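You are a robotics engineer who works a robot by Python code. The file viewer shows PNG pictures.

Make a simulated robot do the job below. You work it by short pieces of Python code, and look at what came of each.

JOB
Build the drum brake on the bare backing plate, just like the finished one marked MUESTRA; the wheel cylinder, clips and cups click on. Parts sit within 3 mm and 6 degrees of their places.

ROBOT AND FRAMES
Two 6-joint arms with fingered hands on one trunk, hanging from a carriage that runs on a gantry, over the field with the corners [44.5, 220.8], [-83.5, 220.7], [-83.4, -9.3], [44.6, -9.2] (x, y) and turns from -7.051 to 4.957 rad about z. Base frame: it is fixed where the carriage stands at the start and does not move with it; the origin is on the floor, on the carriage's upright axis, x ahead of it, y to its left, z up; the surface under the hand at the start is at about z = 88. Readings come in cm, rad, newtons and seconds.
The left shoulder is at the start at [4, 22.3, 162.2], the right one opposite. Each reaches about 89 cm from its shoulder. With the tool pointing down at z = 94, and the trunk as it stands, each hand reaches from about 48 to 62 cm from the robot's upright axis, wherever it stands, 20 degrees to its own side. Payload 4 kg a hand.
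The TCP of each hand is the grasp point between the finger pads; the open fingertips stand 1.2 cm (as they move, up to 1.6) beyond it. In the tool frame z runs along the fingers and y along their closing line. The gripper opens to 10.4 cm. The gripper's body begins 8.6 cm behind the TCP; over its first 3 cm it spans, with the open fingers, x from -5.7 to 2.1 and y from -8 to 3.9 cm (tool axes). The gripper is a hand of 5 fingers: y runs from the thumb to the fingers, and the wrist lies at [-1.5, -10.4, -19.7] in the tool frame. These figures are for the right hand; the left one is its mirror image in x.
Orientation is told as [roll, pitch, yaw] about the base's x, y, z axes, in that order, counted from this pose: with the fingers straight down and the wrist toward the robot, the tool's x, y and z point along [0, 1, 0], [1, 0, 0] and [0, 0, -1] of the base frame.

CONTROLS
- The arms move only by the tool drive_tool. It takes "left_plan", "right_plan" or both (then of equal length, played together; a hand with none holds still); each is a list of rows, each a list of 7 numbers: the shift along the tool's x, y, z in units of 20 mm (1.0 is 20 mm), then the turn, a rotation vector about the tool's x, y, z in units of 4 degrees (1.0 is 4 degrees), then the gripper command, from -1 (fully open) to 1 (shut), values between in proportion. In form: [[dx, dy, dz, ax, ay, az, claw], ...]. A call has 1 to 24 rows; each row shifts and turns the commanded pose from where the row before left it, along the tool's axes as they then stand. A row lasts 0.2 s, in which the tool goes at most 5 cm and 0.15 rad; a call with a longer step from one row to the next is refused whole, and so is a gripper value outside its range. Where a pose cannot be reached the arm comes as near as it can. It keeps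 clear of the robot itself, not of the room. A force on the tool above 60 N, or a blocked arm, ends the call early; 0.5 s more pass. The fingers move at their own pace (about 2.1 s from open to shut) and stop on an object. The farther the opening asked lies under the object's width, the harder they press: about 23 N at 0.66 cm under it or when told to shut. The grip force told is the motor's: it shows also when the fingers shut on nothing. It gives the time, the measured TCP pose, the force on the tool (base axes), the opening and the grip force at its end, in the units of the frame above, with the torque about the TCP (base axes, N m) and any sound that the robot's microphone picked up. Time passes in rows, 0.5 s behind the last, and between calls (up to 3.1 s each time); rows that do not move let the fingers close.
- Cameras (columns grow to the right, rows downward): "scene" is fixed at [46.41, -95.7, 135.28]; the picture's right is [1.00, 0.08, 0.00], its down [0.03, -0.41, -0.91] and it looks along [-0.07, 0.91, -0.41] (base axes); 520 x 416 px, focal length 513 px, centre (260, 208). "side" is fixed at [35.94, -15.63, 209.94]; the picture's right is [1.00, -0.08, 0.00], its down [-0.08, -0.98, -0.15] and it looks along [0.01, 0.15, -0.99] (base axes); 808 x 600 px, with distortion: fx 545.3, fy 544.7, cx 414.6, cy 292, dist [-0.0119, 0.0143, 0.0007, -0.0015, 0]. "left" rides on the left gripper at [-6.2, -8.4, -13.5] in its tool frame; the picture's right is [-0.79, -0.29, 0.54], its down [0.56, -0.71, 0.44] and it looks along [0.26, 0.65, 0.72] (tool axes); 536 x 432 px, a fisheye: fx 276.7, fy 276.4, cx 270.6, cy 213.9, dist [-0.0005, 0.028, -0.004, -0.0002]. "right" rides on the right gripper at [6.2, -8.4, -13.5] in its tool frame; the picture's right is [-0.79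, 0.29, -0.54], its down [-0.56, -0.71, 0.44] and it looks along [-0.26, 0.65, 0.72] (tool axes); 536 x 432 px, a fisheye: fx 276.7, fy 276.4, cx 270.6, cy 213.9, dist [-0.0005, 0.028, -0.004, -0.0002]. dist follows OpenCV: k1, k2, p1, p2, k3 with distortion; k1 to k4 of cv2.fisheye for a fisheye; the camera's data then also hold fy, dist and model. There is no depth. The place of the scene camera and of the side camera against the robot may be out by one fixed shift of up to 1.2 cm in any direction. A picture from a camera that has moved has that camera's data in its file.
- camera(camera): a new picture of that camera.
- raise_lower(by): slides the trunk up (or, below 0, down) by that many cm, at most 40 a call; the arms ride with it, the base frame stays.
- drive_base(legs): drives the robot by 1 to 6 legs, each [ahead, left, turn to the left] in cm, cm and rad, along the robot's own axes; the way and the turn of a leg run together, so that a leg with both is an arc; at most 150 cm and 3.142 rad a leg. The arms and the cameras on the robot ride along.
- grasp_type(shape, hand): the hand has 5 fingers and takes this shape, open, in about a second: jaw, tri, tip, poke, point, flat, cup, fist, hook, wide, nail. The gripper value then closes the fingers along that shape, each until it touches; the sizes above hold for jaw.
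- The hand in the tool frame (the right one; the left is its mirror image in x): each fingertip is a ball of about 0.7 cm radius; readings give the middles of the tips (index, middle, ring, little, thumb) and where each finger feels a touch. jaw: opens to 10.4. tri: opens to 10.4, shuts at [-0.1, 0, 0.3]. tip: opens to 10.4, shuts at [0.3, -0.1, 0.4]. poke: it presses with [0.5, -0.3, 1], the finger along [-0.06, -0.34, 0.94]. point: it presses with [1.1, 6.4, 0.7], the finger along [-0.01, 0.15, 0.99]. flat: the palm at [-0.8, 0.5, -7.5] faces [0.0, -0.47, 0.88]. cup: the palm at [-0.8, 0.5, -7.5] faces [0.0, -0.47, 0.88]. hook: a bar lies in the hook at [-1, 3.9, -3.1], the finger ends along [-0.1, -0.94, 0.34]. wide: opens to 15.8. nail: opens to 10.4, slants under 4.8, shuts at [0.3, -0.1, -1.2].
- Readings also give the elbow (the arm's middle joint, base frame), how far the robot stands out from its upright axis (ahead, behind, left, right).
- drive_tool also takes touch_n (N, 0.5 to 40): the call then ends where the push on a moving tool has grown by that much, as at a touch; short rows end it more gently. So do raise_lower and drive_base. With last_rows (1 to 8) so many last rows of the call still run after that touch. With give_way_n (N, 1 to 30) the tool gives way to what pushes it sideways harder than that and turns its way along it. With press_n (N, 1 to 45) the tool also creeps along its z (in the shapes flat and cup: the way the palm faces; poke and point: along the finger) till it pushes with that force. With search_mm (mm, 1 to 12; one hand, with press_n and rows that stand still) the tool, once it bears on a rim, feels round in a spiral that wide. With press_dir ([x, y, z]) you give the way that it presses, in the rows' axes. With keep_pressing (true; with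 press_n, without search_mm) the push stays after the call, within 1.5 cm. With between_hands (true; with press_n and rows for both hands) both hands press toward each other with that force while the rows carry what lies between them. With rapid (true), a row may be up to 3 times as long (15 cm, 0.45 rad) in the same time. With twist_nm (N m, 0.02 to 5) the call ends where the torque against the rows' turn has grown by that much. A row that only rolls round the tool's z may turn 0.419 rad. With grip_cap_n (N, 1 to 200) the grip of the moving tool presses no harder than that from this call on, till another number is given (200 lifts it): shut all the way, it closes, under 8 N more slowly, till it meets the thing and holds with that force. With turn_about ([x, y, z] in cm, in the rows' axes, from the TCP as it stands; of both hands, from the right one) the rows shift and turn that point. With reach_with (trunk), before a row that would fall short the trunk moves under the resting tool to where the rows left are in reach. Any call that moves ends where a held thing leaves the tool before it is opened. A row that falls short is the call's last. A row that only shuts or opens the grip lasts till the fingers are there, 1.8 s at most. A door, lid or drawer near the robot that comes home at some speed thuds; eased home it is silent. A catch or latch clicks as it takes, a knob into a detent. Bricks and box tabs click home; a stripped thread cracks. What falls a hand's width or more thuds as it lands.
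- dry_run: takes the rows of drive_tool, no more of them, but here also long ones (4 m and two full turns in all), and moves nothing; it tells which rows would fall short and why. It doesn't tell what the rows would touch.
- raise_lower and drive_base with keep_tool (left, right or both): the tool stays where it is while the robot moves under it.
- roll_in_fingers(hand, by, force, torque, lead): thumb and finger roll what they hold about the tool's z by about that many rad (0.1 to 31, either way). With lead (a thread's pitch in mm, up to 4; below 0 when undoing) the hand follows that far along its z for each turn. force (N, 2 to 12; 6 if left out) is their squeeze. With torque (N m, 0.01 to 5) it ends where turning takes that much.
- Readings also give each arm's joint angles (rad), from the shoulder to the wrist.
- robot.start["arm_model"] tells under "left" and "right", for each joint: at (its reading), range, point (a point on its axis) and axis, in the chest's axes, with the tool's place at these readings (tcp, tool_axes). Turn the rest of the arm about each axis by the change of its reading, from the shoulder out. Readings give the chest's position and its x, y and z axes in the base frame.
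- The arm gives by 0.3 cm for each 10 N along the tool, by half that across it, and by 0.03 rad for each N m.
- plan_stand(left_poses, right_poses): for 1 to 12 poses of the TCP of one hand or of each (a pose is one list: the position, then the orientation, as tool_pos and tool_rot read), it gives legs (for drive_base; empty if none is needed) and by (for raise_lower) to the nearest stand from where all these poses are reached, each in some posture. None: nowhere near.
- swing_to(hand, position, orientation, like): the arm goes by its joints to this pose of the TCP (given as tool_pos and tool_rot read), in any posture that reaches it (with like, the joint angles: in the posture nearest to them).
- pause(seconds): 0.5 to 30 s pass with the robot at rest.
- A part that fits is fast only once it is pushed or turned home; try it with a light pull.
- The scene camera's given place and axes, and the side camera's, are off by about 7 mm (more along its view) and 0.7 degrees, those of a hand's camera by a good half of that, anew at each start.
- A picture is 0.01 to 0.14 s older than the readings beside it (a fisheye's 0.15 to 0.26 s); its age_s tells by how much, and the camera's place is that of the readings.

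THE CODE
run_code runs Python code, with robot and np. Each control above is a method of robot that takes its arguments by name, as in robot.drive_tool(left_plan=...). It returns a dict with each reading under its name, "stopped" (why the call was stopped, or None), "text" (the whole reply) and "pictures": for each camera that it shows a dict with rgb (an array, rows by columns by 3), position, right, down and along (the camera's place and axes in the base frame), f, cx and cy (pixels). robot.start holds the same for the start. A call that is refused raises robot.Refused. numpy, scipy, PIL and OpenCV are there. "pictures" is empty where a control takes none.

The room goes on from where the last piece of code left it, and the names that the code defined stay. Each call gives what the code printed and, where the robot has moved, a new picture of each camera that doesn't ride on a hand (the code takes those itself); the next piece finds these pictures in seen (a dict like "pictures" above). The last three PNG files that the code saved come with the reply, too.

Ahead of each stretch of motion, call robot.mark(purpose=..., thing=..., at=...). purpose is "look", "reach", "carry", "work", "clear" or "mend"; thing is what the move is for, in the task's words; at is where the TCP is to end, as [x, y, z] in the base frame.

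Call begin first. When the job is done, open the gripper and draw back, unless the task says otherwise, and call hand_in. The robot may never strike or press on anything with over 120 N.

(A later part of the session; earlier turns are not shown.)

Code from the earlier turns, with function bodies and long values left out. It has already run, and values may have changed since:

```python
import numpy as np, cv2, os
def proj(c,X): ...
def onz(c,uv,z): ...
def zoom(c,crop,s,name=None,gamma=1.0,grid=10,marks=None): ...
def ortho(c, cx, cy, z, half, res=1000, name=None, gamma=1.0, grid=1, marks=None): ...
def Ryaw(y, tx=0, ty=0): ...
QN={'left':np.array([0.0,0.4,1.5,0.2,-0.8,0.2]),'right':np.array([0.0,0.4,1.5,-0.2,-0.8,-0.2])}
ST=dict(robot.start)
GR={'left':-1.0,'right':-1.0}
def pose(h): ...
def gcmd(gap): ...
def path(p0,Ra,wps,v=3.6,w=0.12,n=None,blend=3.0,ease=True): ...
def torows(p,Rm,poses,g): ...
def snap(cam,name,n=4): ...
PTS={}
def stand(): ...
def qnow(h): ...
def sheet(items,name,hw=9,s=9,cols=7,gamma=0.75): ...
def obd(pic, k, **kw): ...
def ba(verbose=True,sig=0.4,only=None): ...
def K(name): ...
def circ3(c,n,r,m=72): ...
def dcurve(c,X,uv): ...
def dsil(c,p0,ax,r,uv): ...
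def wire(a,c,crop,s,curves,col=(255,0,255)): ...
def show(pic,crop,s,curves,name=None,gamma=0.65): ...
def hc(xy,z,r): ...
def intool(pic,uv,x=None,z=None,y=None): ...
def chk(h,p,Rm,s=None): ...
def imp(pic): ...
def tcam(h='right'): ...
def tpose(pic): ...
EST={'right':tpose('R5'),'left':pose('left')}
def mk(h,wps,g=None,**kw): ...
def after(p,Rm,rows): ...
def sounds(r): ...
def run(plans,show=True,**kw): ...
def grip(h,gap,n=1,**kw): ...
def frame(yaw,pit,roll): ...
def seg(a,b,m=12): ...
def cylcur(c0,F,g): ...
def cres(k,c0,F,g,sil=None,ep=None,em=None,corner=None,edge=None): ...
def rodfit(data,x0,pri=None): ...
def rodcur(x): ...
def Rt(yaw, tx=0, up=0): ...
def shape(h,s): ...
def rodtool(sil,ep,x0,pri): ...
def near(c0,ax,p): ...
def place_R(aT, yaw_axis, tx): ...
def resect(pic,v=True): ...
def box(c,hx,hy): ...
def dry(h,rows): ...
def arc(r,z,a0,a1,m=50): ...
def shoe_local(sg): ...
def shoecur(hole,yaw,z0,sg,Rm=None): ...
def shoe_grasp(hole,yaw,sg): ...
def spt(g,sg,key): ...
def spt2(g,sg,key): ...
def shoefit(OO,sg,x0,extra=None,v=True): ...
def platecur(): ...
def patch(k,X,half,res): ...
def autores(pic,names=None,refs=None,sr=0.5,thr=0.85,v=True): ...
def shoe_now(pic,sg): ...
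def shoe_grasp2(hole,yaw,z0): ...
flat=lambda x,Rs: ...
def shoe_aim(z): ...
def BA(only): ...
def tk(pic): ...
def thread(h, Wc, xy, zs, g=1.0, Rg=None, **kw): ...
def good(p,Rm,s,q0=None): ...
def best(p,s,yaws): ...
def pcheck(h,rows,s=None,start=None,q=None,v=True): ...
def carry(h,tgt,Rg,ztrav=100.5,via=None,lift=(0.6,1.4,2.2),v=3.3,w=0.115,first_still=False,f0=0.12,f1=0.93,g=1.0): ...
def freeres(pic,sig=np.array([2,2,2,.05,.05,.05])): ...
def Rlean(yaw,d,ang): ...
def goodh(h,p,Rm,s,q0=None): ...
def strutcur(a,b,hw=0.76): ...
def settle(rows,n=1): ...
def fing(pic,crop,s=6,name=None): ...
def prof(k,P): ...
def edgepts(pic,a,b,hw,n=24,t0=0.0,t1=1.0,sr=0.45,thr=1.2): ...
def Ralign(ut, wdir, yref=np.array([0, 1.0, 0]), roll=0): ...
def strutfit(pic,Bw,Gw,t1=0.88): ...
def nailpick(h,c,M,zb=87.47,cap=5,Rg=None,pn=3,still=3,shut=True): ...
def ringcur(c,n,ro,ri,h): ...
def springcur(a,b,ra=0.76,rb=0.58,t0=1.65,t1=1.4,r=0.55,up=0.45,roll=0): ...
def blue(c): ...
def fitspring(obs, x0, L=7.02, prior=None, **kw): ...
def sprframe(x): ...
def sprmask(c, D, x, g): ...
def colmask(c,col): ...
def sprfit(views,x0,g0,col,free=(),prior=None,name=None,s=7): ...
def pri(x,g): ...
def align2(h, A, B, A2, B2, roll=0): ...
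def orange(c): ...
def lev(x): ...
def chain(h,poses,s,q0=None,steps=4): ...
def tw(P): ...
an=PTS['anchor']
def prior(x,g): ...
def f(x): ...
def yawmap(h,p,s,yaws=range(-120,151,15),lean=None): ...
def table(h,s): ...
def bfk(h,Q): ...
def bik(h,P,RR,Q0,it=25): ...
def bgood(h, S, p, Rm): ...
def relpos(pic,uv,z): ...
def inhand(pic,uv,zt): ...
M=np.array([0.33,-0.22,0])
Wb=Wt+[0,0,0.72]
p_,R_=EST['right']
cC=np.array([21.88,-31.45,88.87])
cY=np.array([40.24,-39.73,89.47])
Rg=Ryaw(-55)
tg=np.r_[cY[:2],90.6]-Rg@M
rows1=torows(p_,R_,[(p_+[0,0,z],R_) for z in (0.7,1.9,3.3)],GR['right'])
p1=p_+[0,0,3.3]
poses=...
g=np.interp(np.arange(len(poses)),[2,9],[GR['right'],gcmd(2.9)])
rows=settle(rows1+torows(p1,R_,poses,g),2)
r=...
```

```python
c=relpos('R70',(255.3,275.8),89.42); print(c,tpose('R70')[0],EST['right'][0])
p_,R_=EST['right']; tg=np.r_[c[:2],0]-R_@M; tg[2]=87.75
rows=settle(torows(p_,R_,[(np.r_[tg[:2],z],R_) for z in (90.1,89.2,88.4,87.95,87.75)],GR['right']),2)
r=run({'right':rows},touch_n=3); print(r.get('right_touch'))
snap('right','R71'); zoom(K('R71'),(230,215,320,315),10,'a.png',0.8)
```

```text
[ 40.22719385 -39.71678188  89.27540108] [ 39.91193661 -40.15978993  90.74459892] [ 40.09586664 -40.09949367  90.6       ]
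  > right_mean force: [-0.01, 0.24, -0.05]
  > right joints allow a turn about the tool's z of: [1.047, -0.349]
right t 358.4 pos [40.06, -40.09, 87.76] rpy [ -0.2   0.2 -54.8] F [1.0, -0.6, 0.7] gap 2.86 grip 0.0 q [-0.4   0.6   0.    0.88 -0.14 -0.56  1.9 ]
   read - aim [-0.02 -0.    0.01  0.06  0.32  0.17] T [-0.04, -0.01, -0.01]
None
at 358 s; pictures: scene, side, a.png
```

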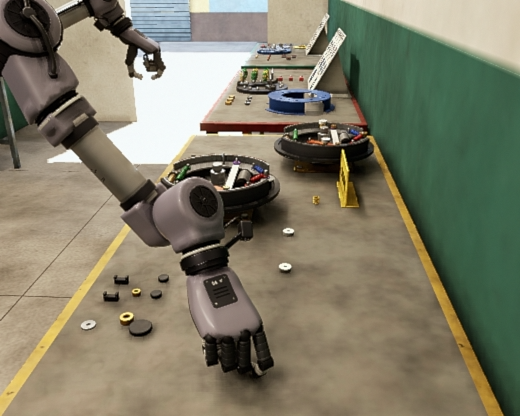

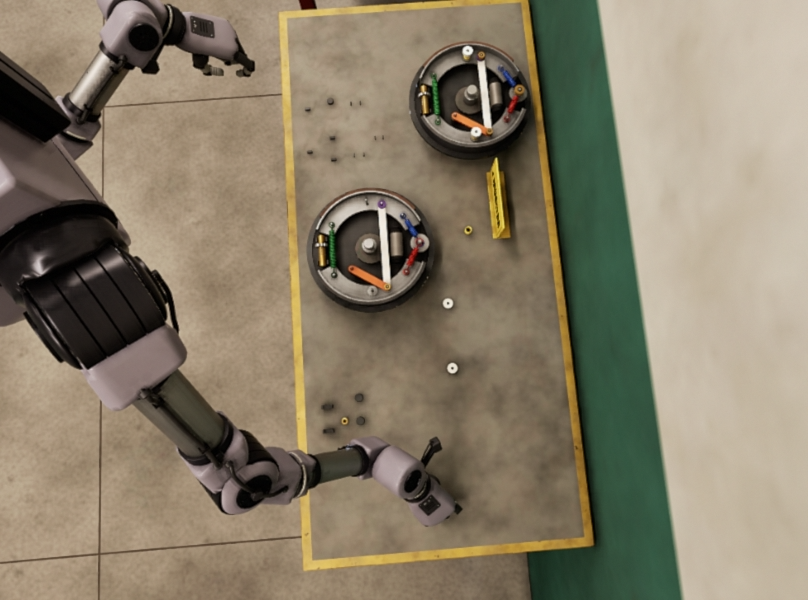

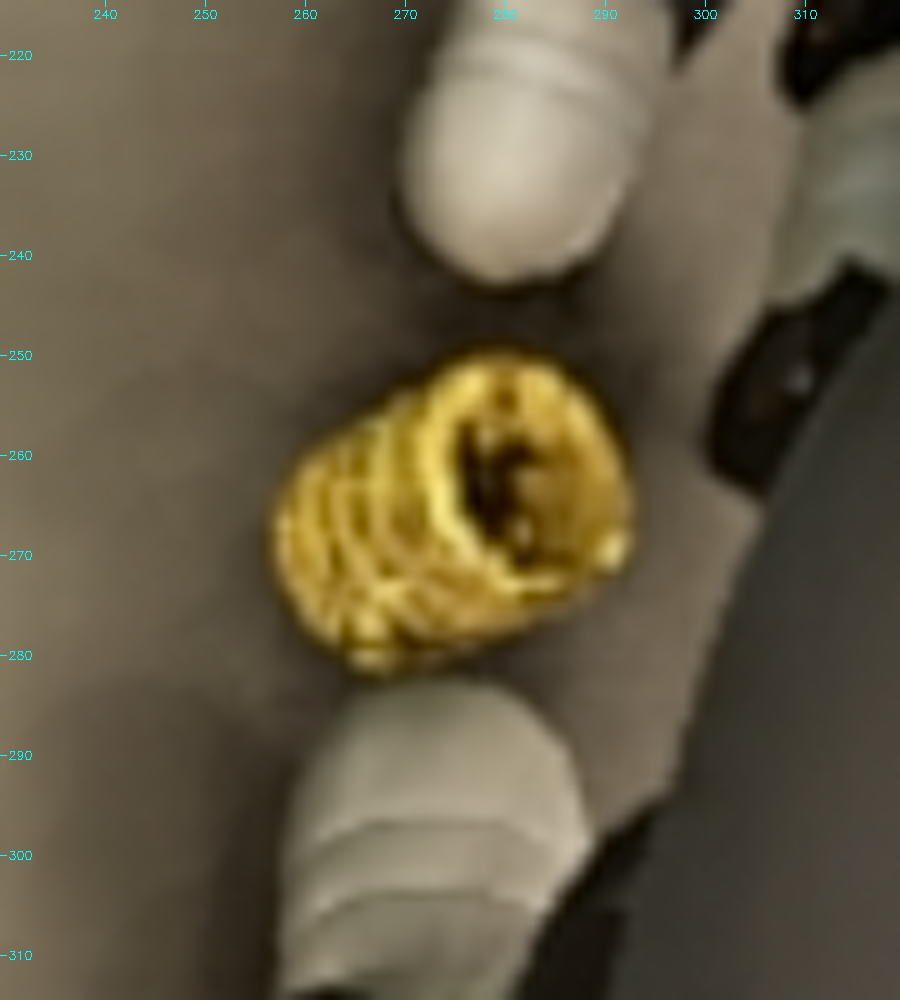

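```python
print(inhand('R71',(282.2,262.2),-1.66))
r=grip('right',0,n=7,grip_cap_n=5); print(ST['right_fingertips'],r.get('right_touch'))
snap('right','R72'); zoom(K('R72'),(230,215,320,315),8,'a.png',0.8)
t=r.get('right_touch')
if t and t[0] is not None and t[4] is not None and ST['right_grasp_force']>3:
    pr=PTS['pinR']; Rg=Ryaw(25); Wb=np.array([0.33,-0.2,-0.2]); tg=np.r_[pr[:2],98.7]-Rg@Wb
    robot.mark(purpose='carry',thing='yellow hold-down spring',at=[float(tg[0]),float(tg[1]),96.5])
    p_=EST['right'][0]
    rows=settle(carry('right',tg,Rg,ztrav=101,via=[((p_[0]-1,p_[1]+5,95),0.08),((33,-13,101),0.65)],v=3.8,w=0.12,f1=0.98),2)
    if pcheck('right',rows) and dry('right',rows):
        r=run({'right':rows}); print(r.get('right_touch'))
        snap('right','R73'); snap('scene','C74')
        k=K('R73'); print(autores('R73',refs=['R67'])[0]); k=K('R73')
        nm=['pinL','pinR','rd_top','dk_top','dk_low','post','rd_strut','spindle','anchor']
        sheet([('R73',n,proj(k,PTS[n])[0]) for n in nm],'sh.png',cols=9)
        zoom(k,(215,215,320,315),9,'b.png',0.8)
```

```text
[ 0.29489289 -0.23602578 -1.66      ]
  > right_mean force: [-0.17, -0.03, 0.07]
  > right_touch: [[0.43, 0.31, -1.23], -, -, -, [0.28, -1.04, -1.28]]
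  > right joints allow a turn about the tool's z of: [1.047, -0.349]
right t 360.8 pos [40.05, -40.1, 87.76] rpy [ -0.2   0.1 -54.8] F [0.0, -0.8, 0.1] gap 0.92 grip 4.9 q [-0.4   0.6   0.    0.88 -0.14 -0.56  1.9 ]
   read - aim [-0.03 -0.01  0.01 -0.04  0.25  0.17] T [0.02, 0.0, 0.01]
[[0.71, 0.89, -1.24], [-1.01, -0.35, -5.74], [-2.74, -0.52, -6.36], [-4.26, -0.81, -6.94], [0.02, -1.59, -1.27]] [[0.43, 0.31, -1.23], None, None, None, [0.28, -1.04, -1.28]]
ik ok True n 20 min margin 0.33  min q2 -0.02  min|q5| 0.59  min elbow 0.92  max step 0.24
  > right_mean force: [-0.08, -0.41, -0.38]
  > right_touch: [[0.46, 0.4, -1.29], -, -, -, [0.32, -0.93, -1.25]]
  > right joints allow a turn about the tool's z of: [0.524, -2.443]
right t 365.2 pos [29.81, 2.8, 98.45] rpy [-0.2 -0.1 25.3] F [0.9, -0.6, -0.1] gap 0.91 grip 4.7 q [-0.57 -0.02  0.    1.96 -0.16 -0.75  0.23]
   read - aim [-0.06  0.03 -0.05 -0.11 -0.18  0.32] T [-0.01, 0.02, -0.03]
[[0.46, 0.4, -1.29], None, None, None, [0.32, -0.93, -1.25]]
R73 [-0.02 -0.05  0.25] [ 0.01 -0.05 -0.42] {'pinL': 0.4, 'post': 1.1, 'rd_top': 0.3, 'rd_strut': 0.4}
[29.91863451  2.74618518 98.44242636]
at 365 s; pictures: scene, side, a.png, sh.png, b.png
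```

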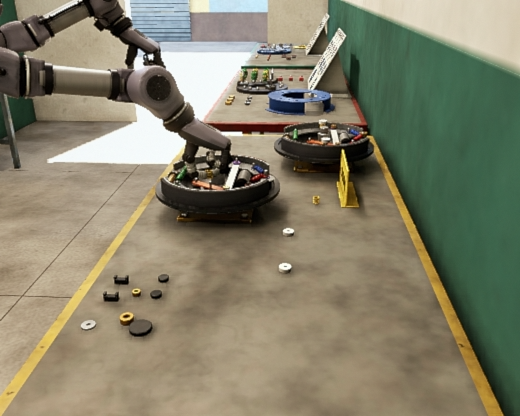

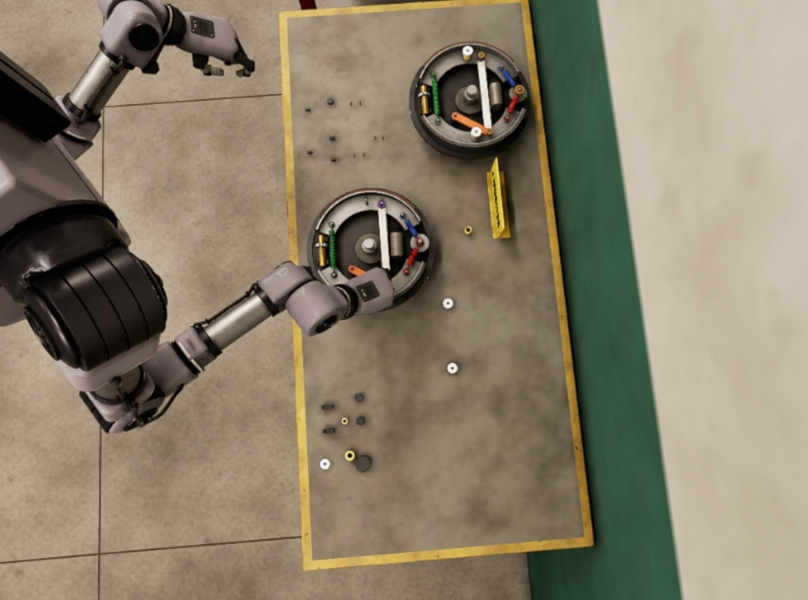

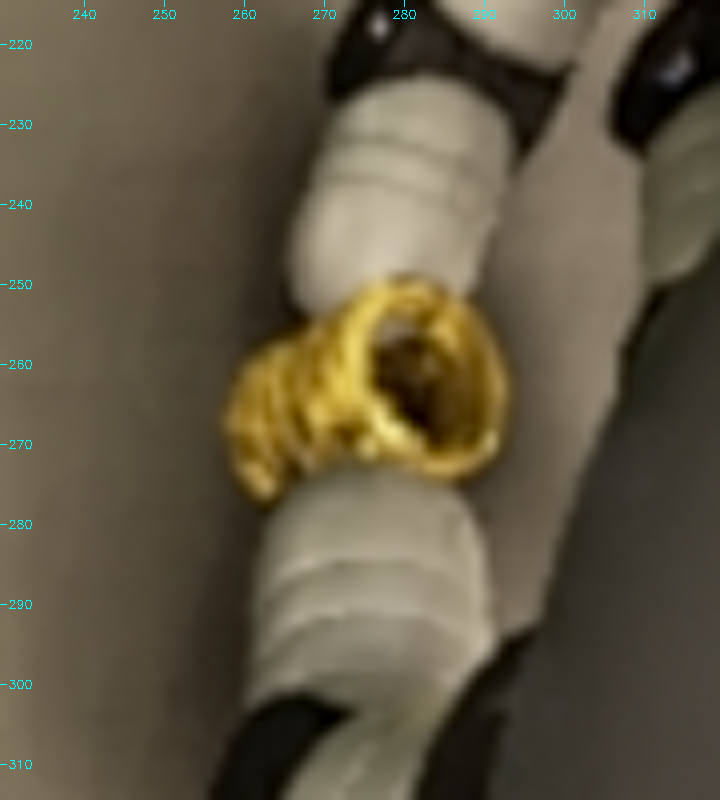

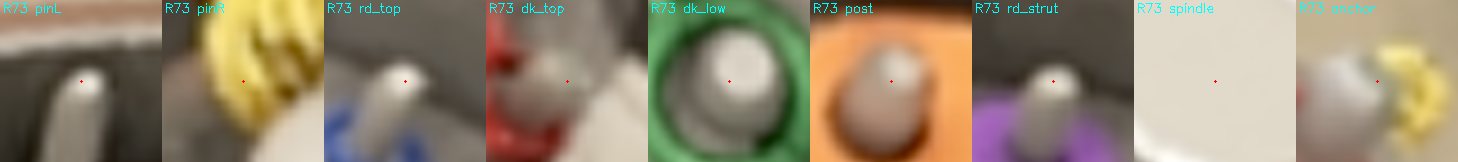

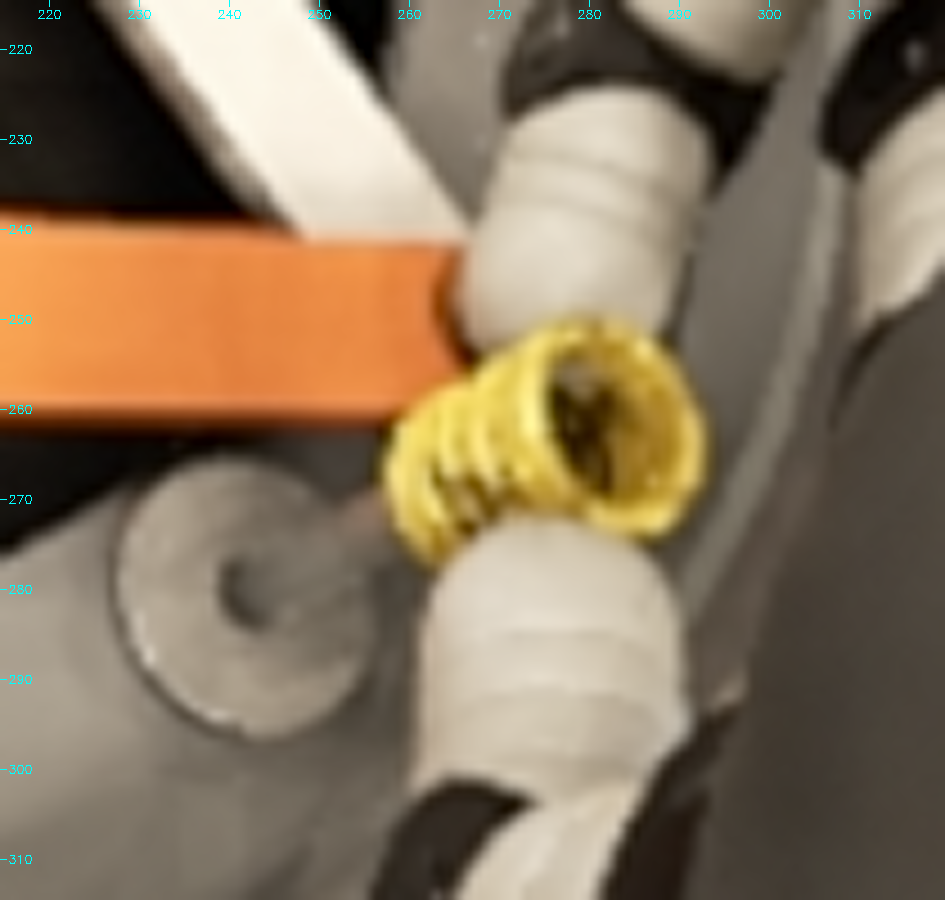

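```python
obd('R73',k,pinL=(8,-2),rd_top=(0,-5),rd_strut=(0,-4),dk_low=(13,-15),post=(10,-13)); resect('R73')
EST['right']=tpose('R73'); p_,R_=EST['right']; kR=K('R73')
Wt=inhand('R73',(282.4,262.0),-1.66); Wb=Wt+[0,0,1.46]; print(p_,pose('right')[0],p_+R_@Wb,onz(kR,np.array([241.8,281.0]),95.4))
if np.linalg.norm((p_+R_@Wb-pr)[:2])<0.5:
    r=thread('right',Wb,pr,[98.5,98.2,97.9,97.55,97.2,96.9,96.7,96.7],touch_n=2.5); print(r.get('right_touch'))
    snap('right','R74'); zoom(K('R74'),(215,215,320,315),9,'a.png',0.8)
```

```text
R73 [-0.05  0.04  0.13] [-0.07 -0.03 -0.16] {'pinL': 0.6, 'post': 0.2, 'dk_low': 0.2, 'rd_top': 0.1, 'rd_strut': 0.3}
[29.76558866  2.66908617 98.460253  ] [29.81  2.8  98.45] [29.44670987  2.83662533 98.65926216] [29.40573748  2.97629394 95.4       ]
  > right_touch: [[0.43, 0.4, -1.22], -, -, -, [0.37, -0.99, -1.36]]
  > right joints allow a turn about the tool's z of: [0.524, -2.443]
right t 367.0 pos [29.88, 2.93, 96.62] rpy [-0.2  0.  25.3] F [-0.9, 0.6, -0.6] gap 0.92 grip 5.0 q [-0.55 -0.02  0.    1.88 -0.17 -0.7   0.24]
   read - aim [ 0.01  0.12  0.12  0.05 -0.    0.09] T [0.0, 0.02, 0.0]
[[0.43, 0.4, -1.22], None, None, None, [0.37, -0.99, -1.36]]
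at 367 s; pictures: scene, side, a.png
```

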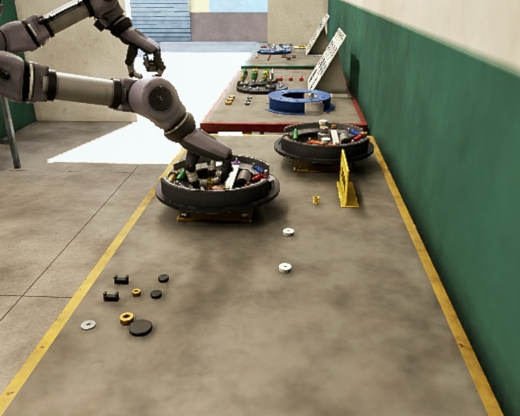

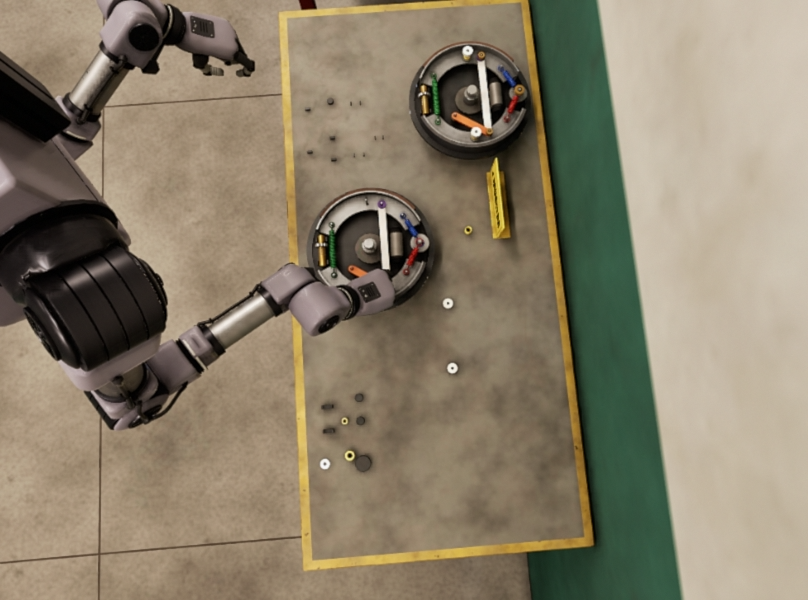

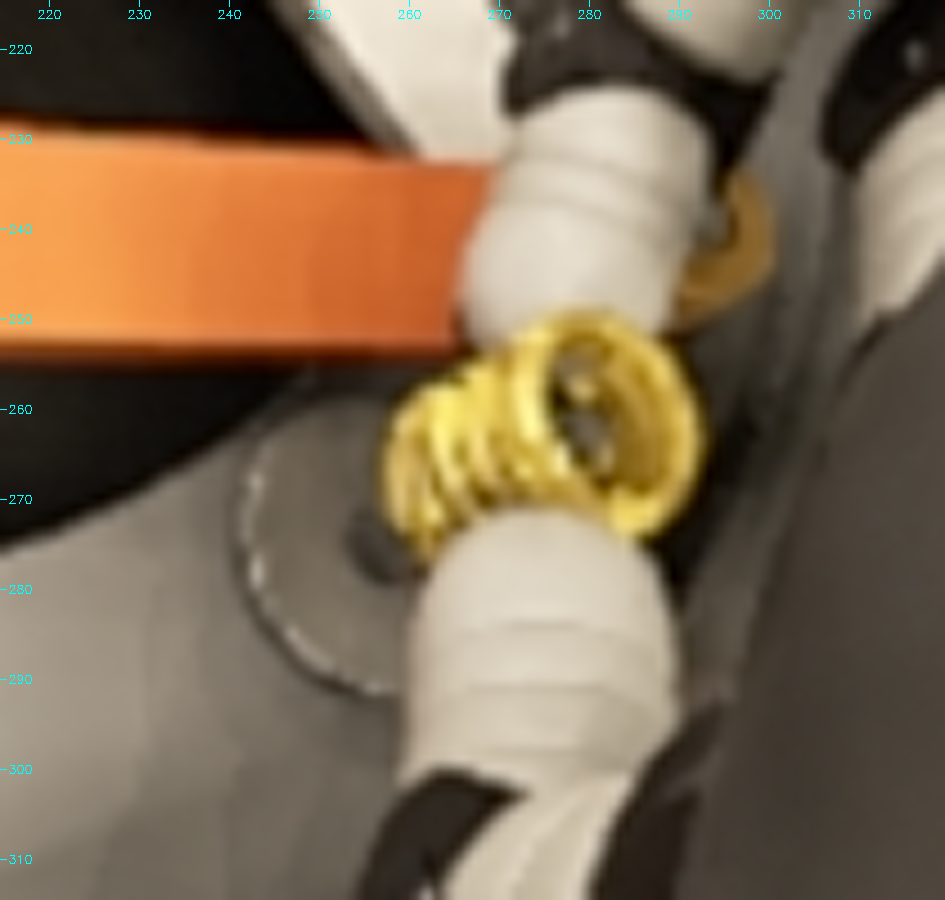

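```python
r=thread('right',Wb,pr+[-0.02,-0.04,0],[96.5,96.5],touch_n=2.5); print(r.get('right_touch'))
robot.mark(purpose='clear',thing='yellow hold-down spring',at=[29.9,2.9,100.0])
r=grip('right',1.9,n=2); print(r.get('right_touch'))
snap('right','R75'); zoom(K('R75'),(215,215,320,315),9,'a.png',0.8)
cB=np.array([45.54,-14.53,88.67])
for y in (-45,-30,-15,0,15,25): print(y,[round(float(goodh('right',np.r_[cB[:2],z],Ryaw(y),stand(),qnow('right'))),2) for z in (87.5,90,98)],round(float(goodh('right',np.r_[pr[:2],97],Ryaw(y),stand(),qnow('right'))),2))
```

```text
> right_touch: [[0.46, 0.31, -1.2], -, -, -, [0.35, -0.94, -1.27]]
  > right joints allow a turn about the tool's z of: [0.524, -2.443]
right t 367.7 pos [29.81, 2.96, 96.42] rpy [-0.2 -0.1 25.3] F [-0.6, -0.3, 0.2] gap 0.92 grip 5.0 q [-0.55 -0.02  0.    1.88 -0.17 -0.69  0.24]
   read - aim [-0.04  0.19  0.12  0.1  -0.11  0.09] T [0.01, 0.02, 0.02]
[[0.46, 0.31, -1.2], None, None, None, [0.35, -0.94, -1.27]]
  > right_mean force: [-0.06, -0.06, 0.04]
  > right joints allow a turn about the tool's z of: [0.524, -2.443]
right t 369.4 pos [29.81, 2.96, 96.42] rpy [-0.2 -0.1 25.3] F [-0.3, 0.1, 0.4] gap 1.96 grip 0.0 q [-0.55 -0.02  0.    1.88 -0.17 -0.69  0.24]
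   read - aim [-0.04  0.19  0.12  0.1  -0.11  0.09] T [-0.01, 0.0, 0.03]
None
-45 [0.53, 0.55, 0.64] -0.02
-30 [0.57, 0.59, 0.7] 0.01
-15 [0.39, 0.48, 0.72] 0.04
0 [0.24, 0.33, 0.55] 0.1
15 [0.18, 0.24, 0.39] 0.17
25 [0.2, 0.24, 0.33] 0.22
at 369 s; pictures: scene, side, a.png
```

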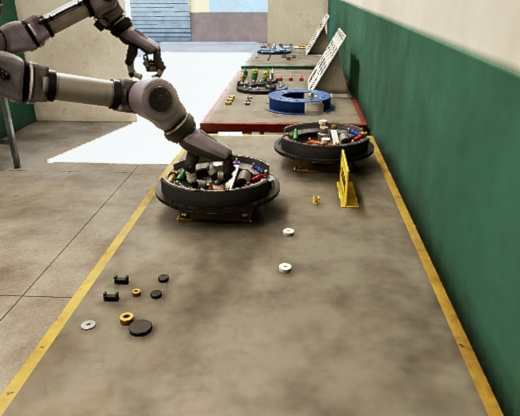

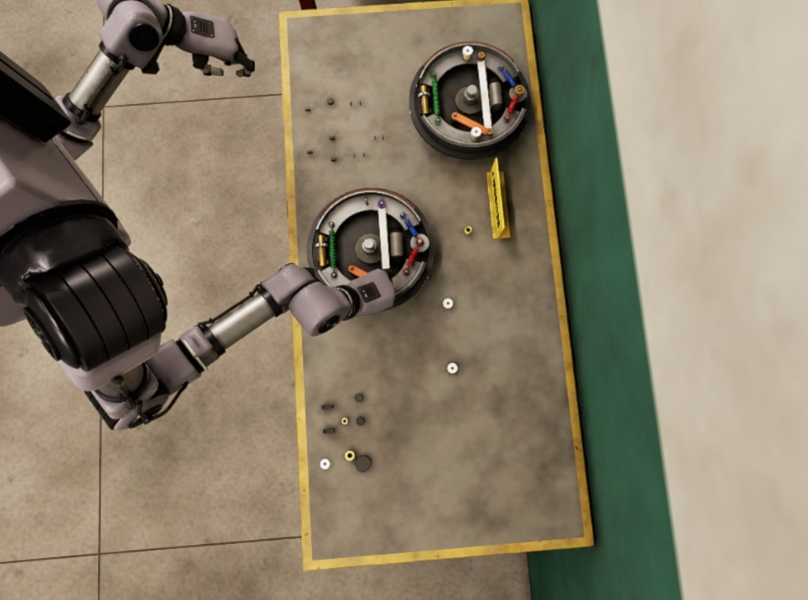

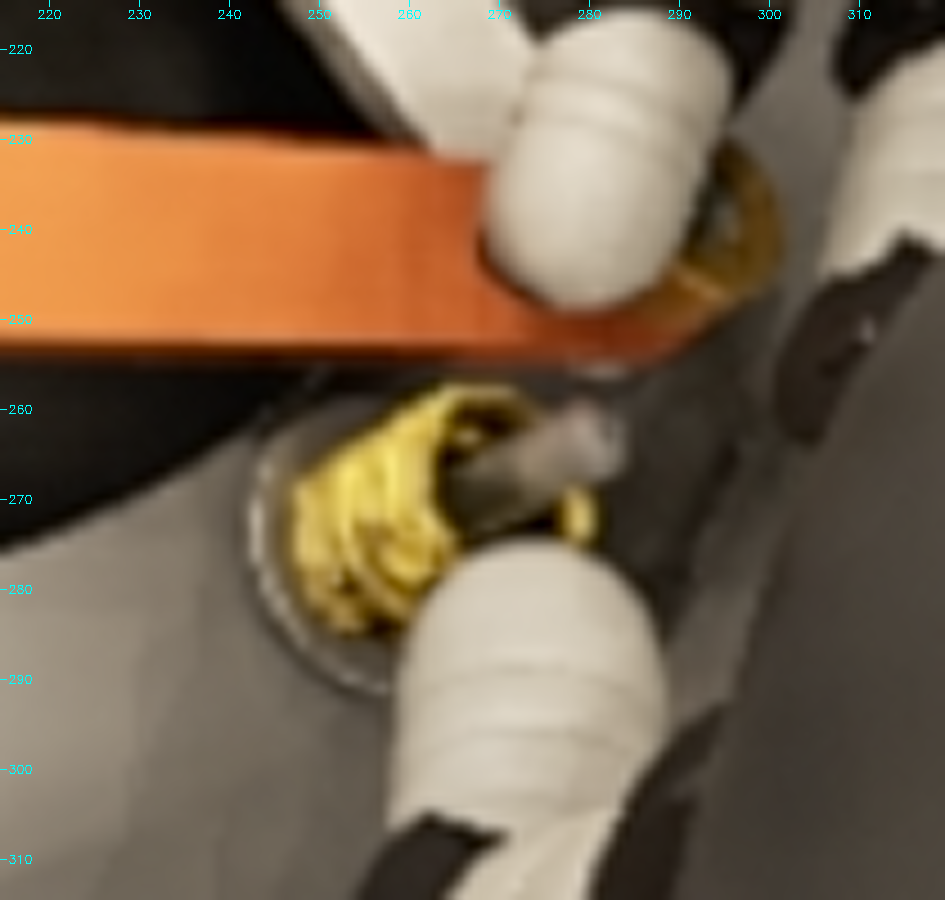

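```python
EST['right']=(pose('right')[0],EST['right'][1]); p_,R_=EST['right']
Rg=Ryaw(0); tg=np.r_[cB[:2],90.0]-Rg@M
rows1=torows(p_,R_,[(p_+[0,0,z],R_) for z in (0.8,2.0)],GR['right']); p1=p_+[0,0,2.0]
poses=path(p1,R_,[(np.array([30.5,2.2,100.8]),Ryaw(24)),(np.array([40,-9,99.5]),Ryaw(10)),(np.r_[tg[:2]+[-0.8,0.8],94],Ryaw(1)),(tg,Rg)],v=3.6,w=0.12,blend=3)
g=np.interp(np.arange(len(poses)),[1,7],[GR['right'],gcmd(3.5)])
rows=settle(rows1+torows(p1,R_,poses,g),2)
robot.mark(purpose='reach',thing='white cup',at=[float(tg[0]),float(tg[1]),87.5])
if pcheck('right',rows) and dry('right',rows):
    r=run({'right':rows}); snap('right','R76'); print(ST['right_fingertips'])
    show('R76',(200,210,330,330),8,ringcur(np.r_[cB[:2],87.95],[0,0,1],1.2,0.3,0.72),'a.png',gamma=0.9)
```

```text
ik ok True n 14 min margin 0.38  min q2 -0.02  min|q5| 0.47  min elbow 1.28  max step 0.15
  > right_mean force: [0.11, 0.34, -0.42]
  > right joints allow a turn about the tool's z of: [2.269, -0.349]
right t 372.3 pos [45.87, -14.89, 89.91] rpy [0.5 0.2 0.1] F [0.1, -0.2, 0.0] gap 3.46 grip 0.0 q [-0.31  0.44  0.    1.26 -0.1  -0.46  0.92]
   read - aim [ 0.11 -0.03 -0.09  0.46  0.17  0.11] T [0.01, 0.01, -0.01]
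[[0.79, 2.42, -1.21], [-0.97, -0.39, -4.7], [-2.61, -0.72, -5.52], [-4.16, -0.88, -6.19], [0.12, -2.67, -1.34]]
at 372 s; pictures: scene, side, a.png
```

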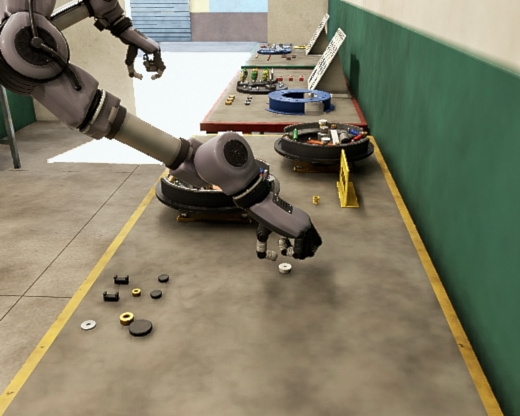

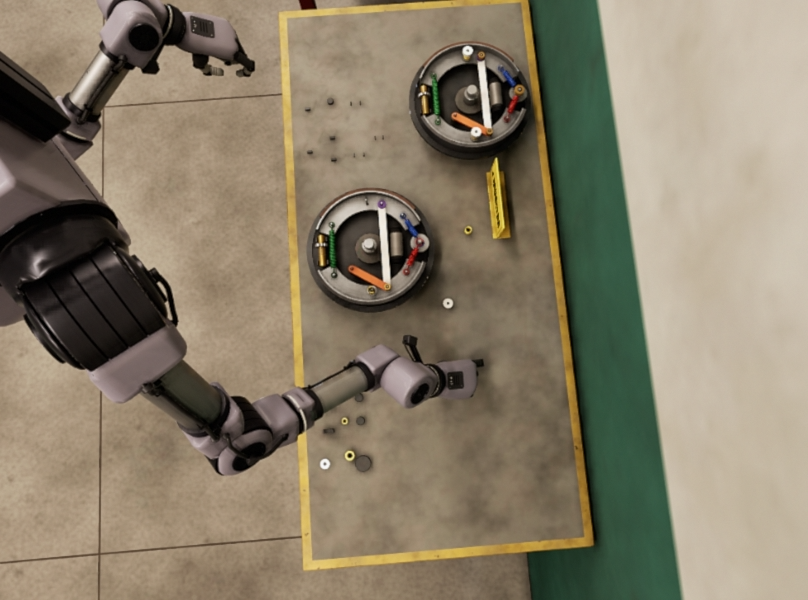

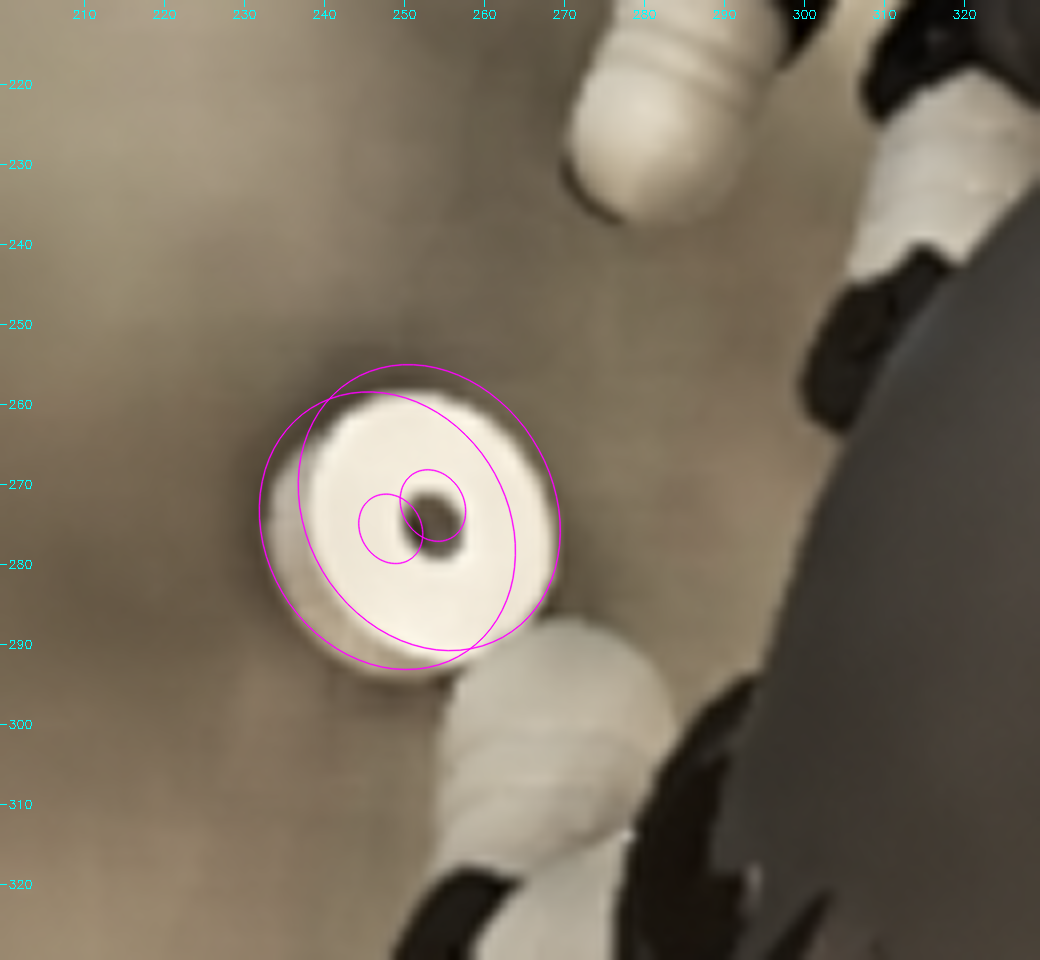

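```python
c=relpos('R76',(253.6,275.2),88.67); print(c,tpose('R76')[0],EST['right'][0])
r=nailpick('right',c,np.array([0.36,-0.2,0]),shut=False)
snap('right','R77'); zoom(K('R77'),(230,215,320,315),9,'a.png',0.9)
```

```text
[ 45.42511236 -14.34283416  88.81206054] [ 45.71211836 -15.11246626  89.85793946] [ 45.76 -14.86  90.  ]
  > right joints allow a turn about the tool's z of: [2.094, -0.175]
  > right_mean force: [-0.57, -0.46, 2.5]
  > right_touch: [[1.22, 1.83, -0.46], -, -, -, [0.66, -2.23, -0.51]]
  > right joints allow a turn about the tool's z of: [2.094, -0.175]
right t 374.4 pos [45.78, -14.72, 87.5] rpy [0.5 0.1 0.1] F [-1.6, 0.5, 3.6] gap 3.49 grip 0.0 q [-0.26  0.4   0.    1.14 -0.15 -0.38  0.94]
   read - aim [ 0.15 -0.02 -0.22  0.46  0.06  0.11] T [0.02, 0.0, 0.02]
[[1.22, 1.83, -0.46], None, None, None, [0.66, -2.23, -0.51]]
at 374 s; pictures: scene, side, a.png
```

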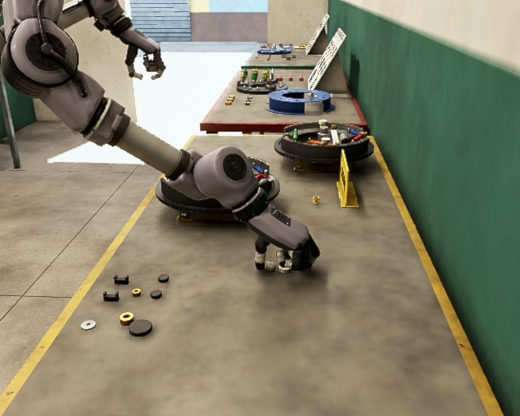

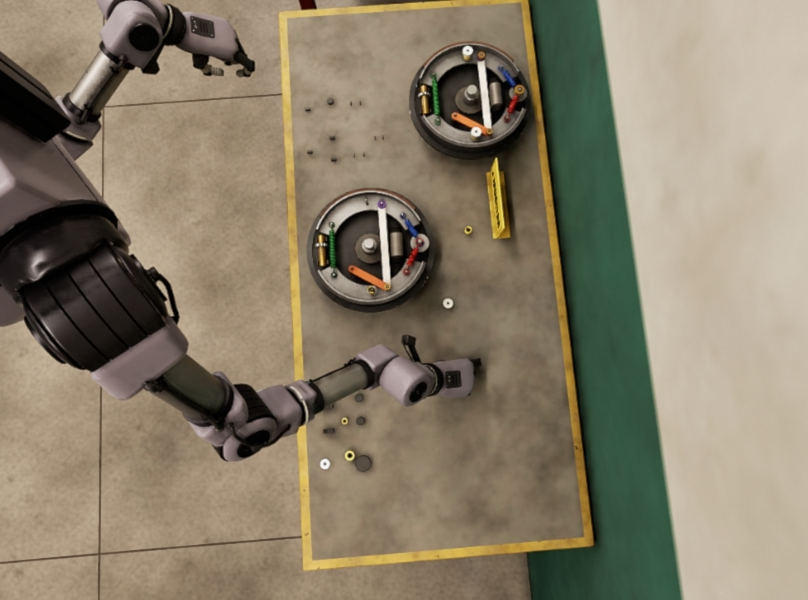

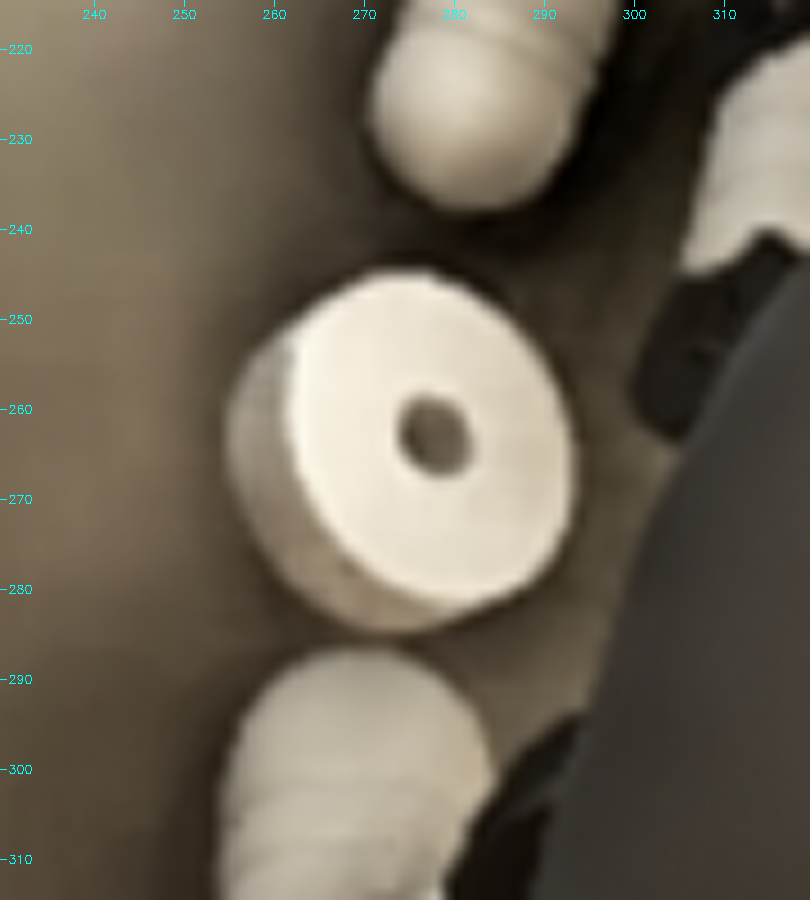

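```python
r=grip('right',0,n=6,grip_cap_n=6,press_n=3); print(ST['right_fingertips'],r.get('right_touch'))
snap('right','R78'); zoom(K('R78'),(230,215,320,315),8,'a.png',0.9)
t=r.get('right_touch')
if t and t[0] is not None and t[4] is not None and ST['right_grasp_force']>3:
    Rg=Ryaw(27); Wb=np.array([0.33,-0.2,-0.5]); tg=np.r_[pr[:2],98.75]-Rg@Wb
    robot.mark(purpose='carry',thing='white cup',at=[float(tg[0]),float(tg[1]),96.6])
    EST['right']=pose('right'); p_=EST['right'][0]
    rows=settle(carry('right',tg,Rg,ztrav=100.8,via=[((p_[0]-1,p_[1]+1,95),0.1),((38,-6.5,100.8),0.55)],v=3.4,w=0.12,f1=0.98),2)
    if pcheck('right',rows) and dry('right',rows):
        r=run({'right':rows}); print(r.get('right_touch'))
        snap('right','R79'); snap('scene','C75')
        print(autores('R79',refs=['R73'])[0]); k=K('R79')
        nm=['pinL','pinR','rd_top','dk_top','dk_low','post','rd_strut','spindle','anchor']
        sheet([('R79',n,proj(k,PTS[n])[0]) for n in nm],'sh.png',cols=9)
        zoom(k,(215,215,320,315),9,'b.png',0.9)
```

```text
> right_mean force: [-0.49, -0.06, 2.64]
  > right_touch: [[0.55, 0.86, -1.03], -, -, -, [0.28, -1.32, -1.16]]
  > right joints allow a turn about the tool's z of: [2.094, -0.175]
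right t 376.1 pos [45.79, -14.7, 87.45] rpy [0.5 0.2 0. ] F [-1.1, -0.4, 3.6] gap 1.69 grip 5.9 q [-0.26  0.4   0.    1.13 -0.15 -0.38  0.94]
   read - aim [ 0.01  0.02 -0.05 -0.    0.11 -0.11] T [0.0, 0.01, 0.01]
[[0.7, 1.3, -1.19], [-0.98, -0.28, -5.26], [-2.56, -0.71, -6.18], [-4.26, -0.83, -6.57], [0.02, -1.76, -1.44]] [[0.55, 0.86, -1.03], None, None, None, [0.28, -1.32, -1.16]]
ik ok True n 16 min margin 0.40  min q2 -0.00  min|q5| 0.41  min elbow 1.17  max step 0.15
  > right_mean force: [0.17, 0.14, -0.13]
  > right_touch: [[0.48, 0.82, -1.06], -, -, -, [0.16, -1.27, -1.3]]
  > right joints allow a turn about the tool's z of: [0.524, -2.443]
right t 379.6 pos [29.79, 2.8, 98.09] rpy [-0.2  0.  26.8] F [0.3, 0.3, -0.1] gap 1.62 grip 6.2 q [-0.57 -0.01  0.    1.95 -0.13 -0.74  0.19]
   read - aim [-0.09  0.02 -0.16 -0.15 -0.08 -0.19] T [0.01, 0.01, -0.02]
[[0.48, 0.82, -1.06], None, None, None, [0.16, -1.27, -1.3]]
R79 [-0.04  0.03 -0.02] [-0.04 -0.01 -0.03] {'pinL': 0.4, 'post': 0.1, 'dk_low': 0.1, 'rd_top': 0.3, 'rd_strut': 0.4}
[29.67935885  2.72989314 98.06530816]
at 380 s; pictures: scene, side, a.png, sh.png, b.png
```

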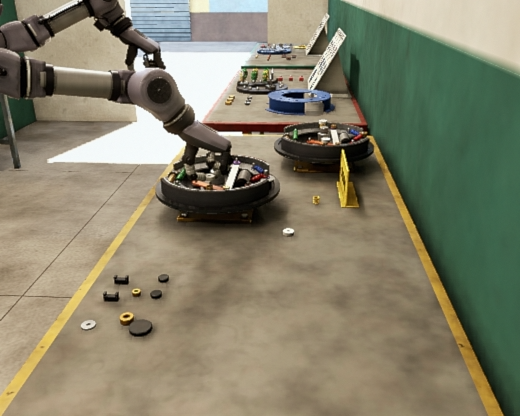

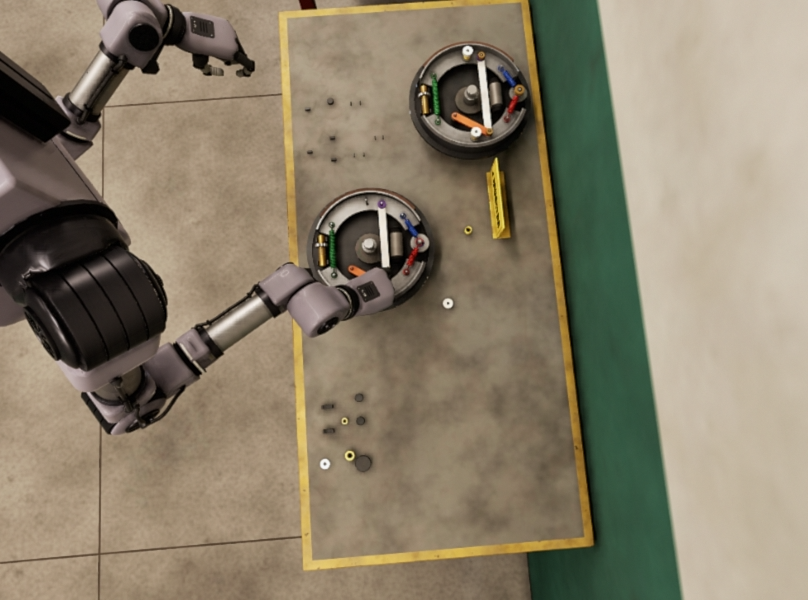

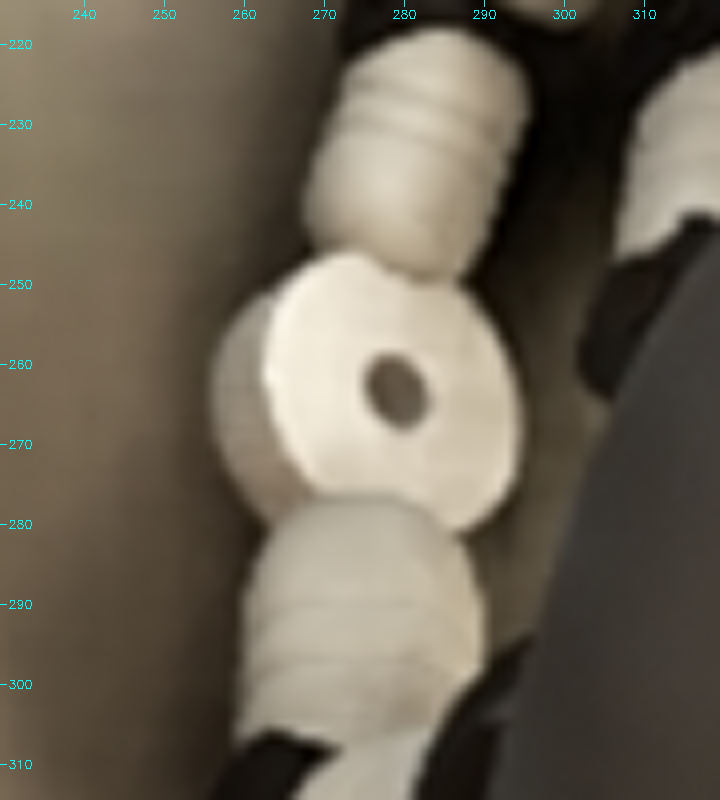

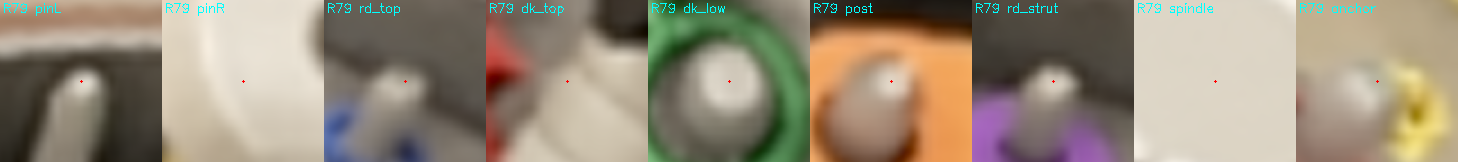

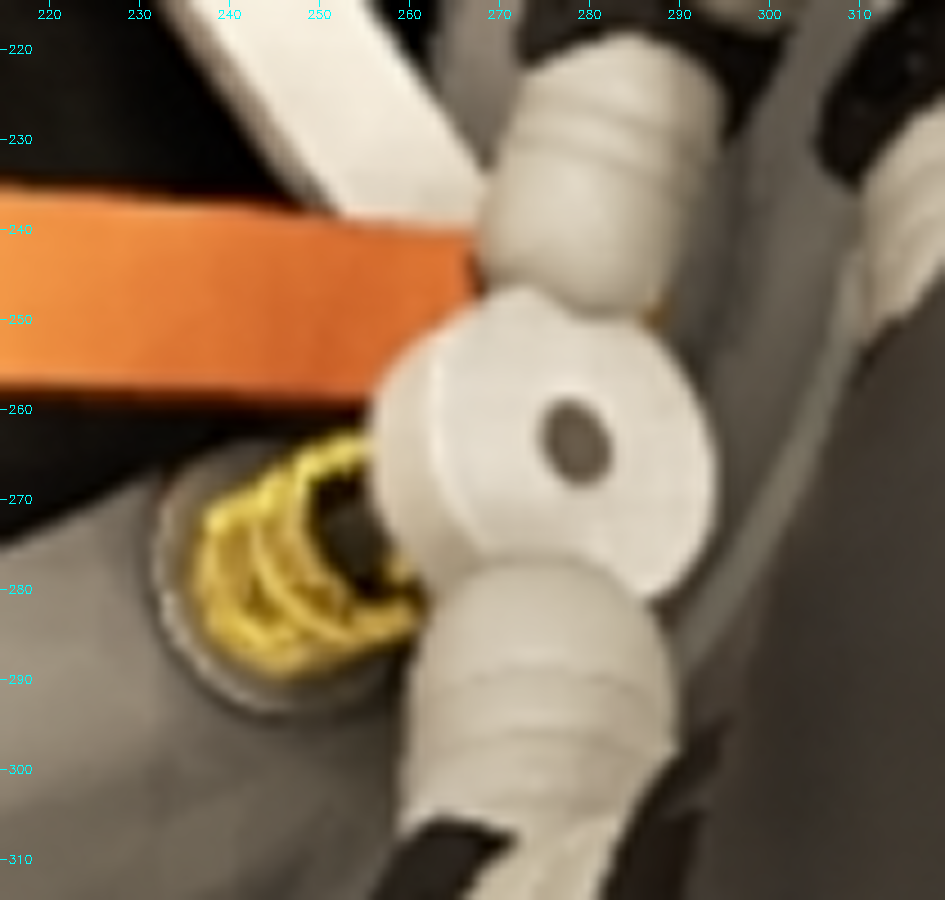

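```python
EST['right']=tpose('R79'); p_,R_=EST['right']
Wt=inhand('R79',(278.5,263.7),-1.2); Wb=Wt+[0,0,0.72]; print(Wt,p_+R_@Wb)
r=thread('right',Wb,pr,[98.4,98.2,98.05,97.9,97.75,97.6,97.5,97.5],touch_n=2.5); print(r.get('right_touch'))
snap('right','R80'); zoom(K('R80'),(225,225,315,305),10,'a.png',0.9)
```

```text
[ 0.26078564 -0.14844844 -1.2       ] [29.42920647  2.89731876 98.54472295]
  > right_touch: [[0.6, 0.8, -1.05], -, -, -, [0.23, -1.22, -1.32]]
  > right joints allow a turn about the tool's z of: [0.524, -2.443]
right t 381.4 pos [29.86, 2.93, 97.01] rpy [-0.1  0.  26.8] F [0.3, -0.7, -0.6] gap 1.64 grip 6.3 q [-0.56 -0.01  0.    1.91 -0.13 -0.71  0.2 ]
   read - aim [ 0.06  0.12 -0.01  0.13 -0.01  0.04] T [0.0, 0.01, 0.0]
[[0.6, 0.8, -1.05], None, None, None, [0.23, -1.22, -1.32]]
at 381 s; pictures: scene, side, a.png
```

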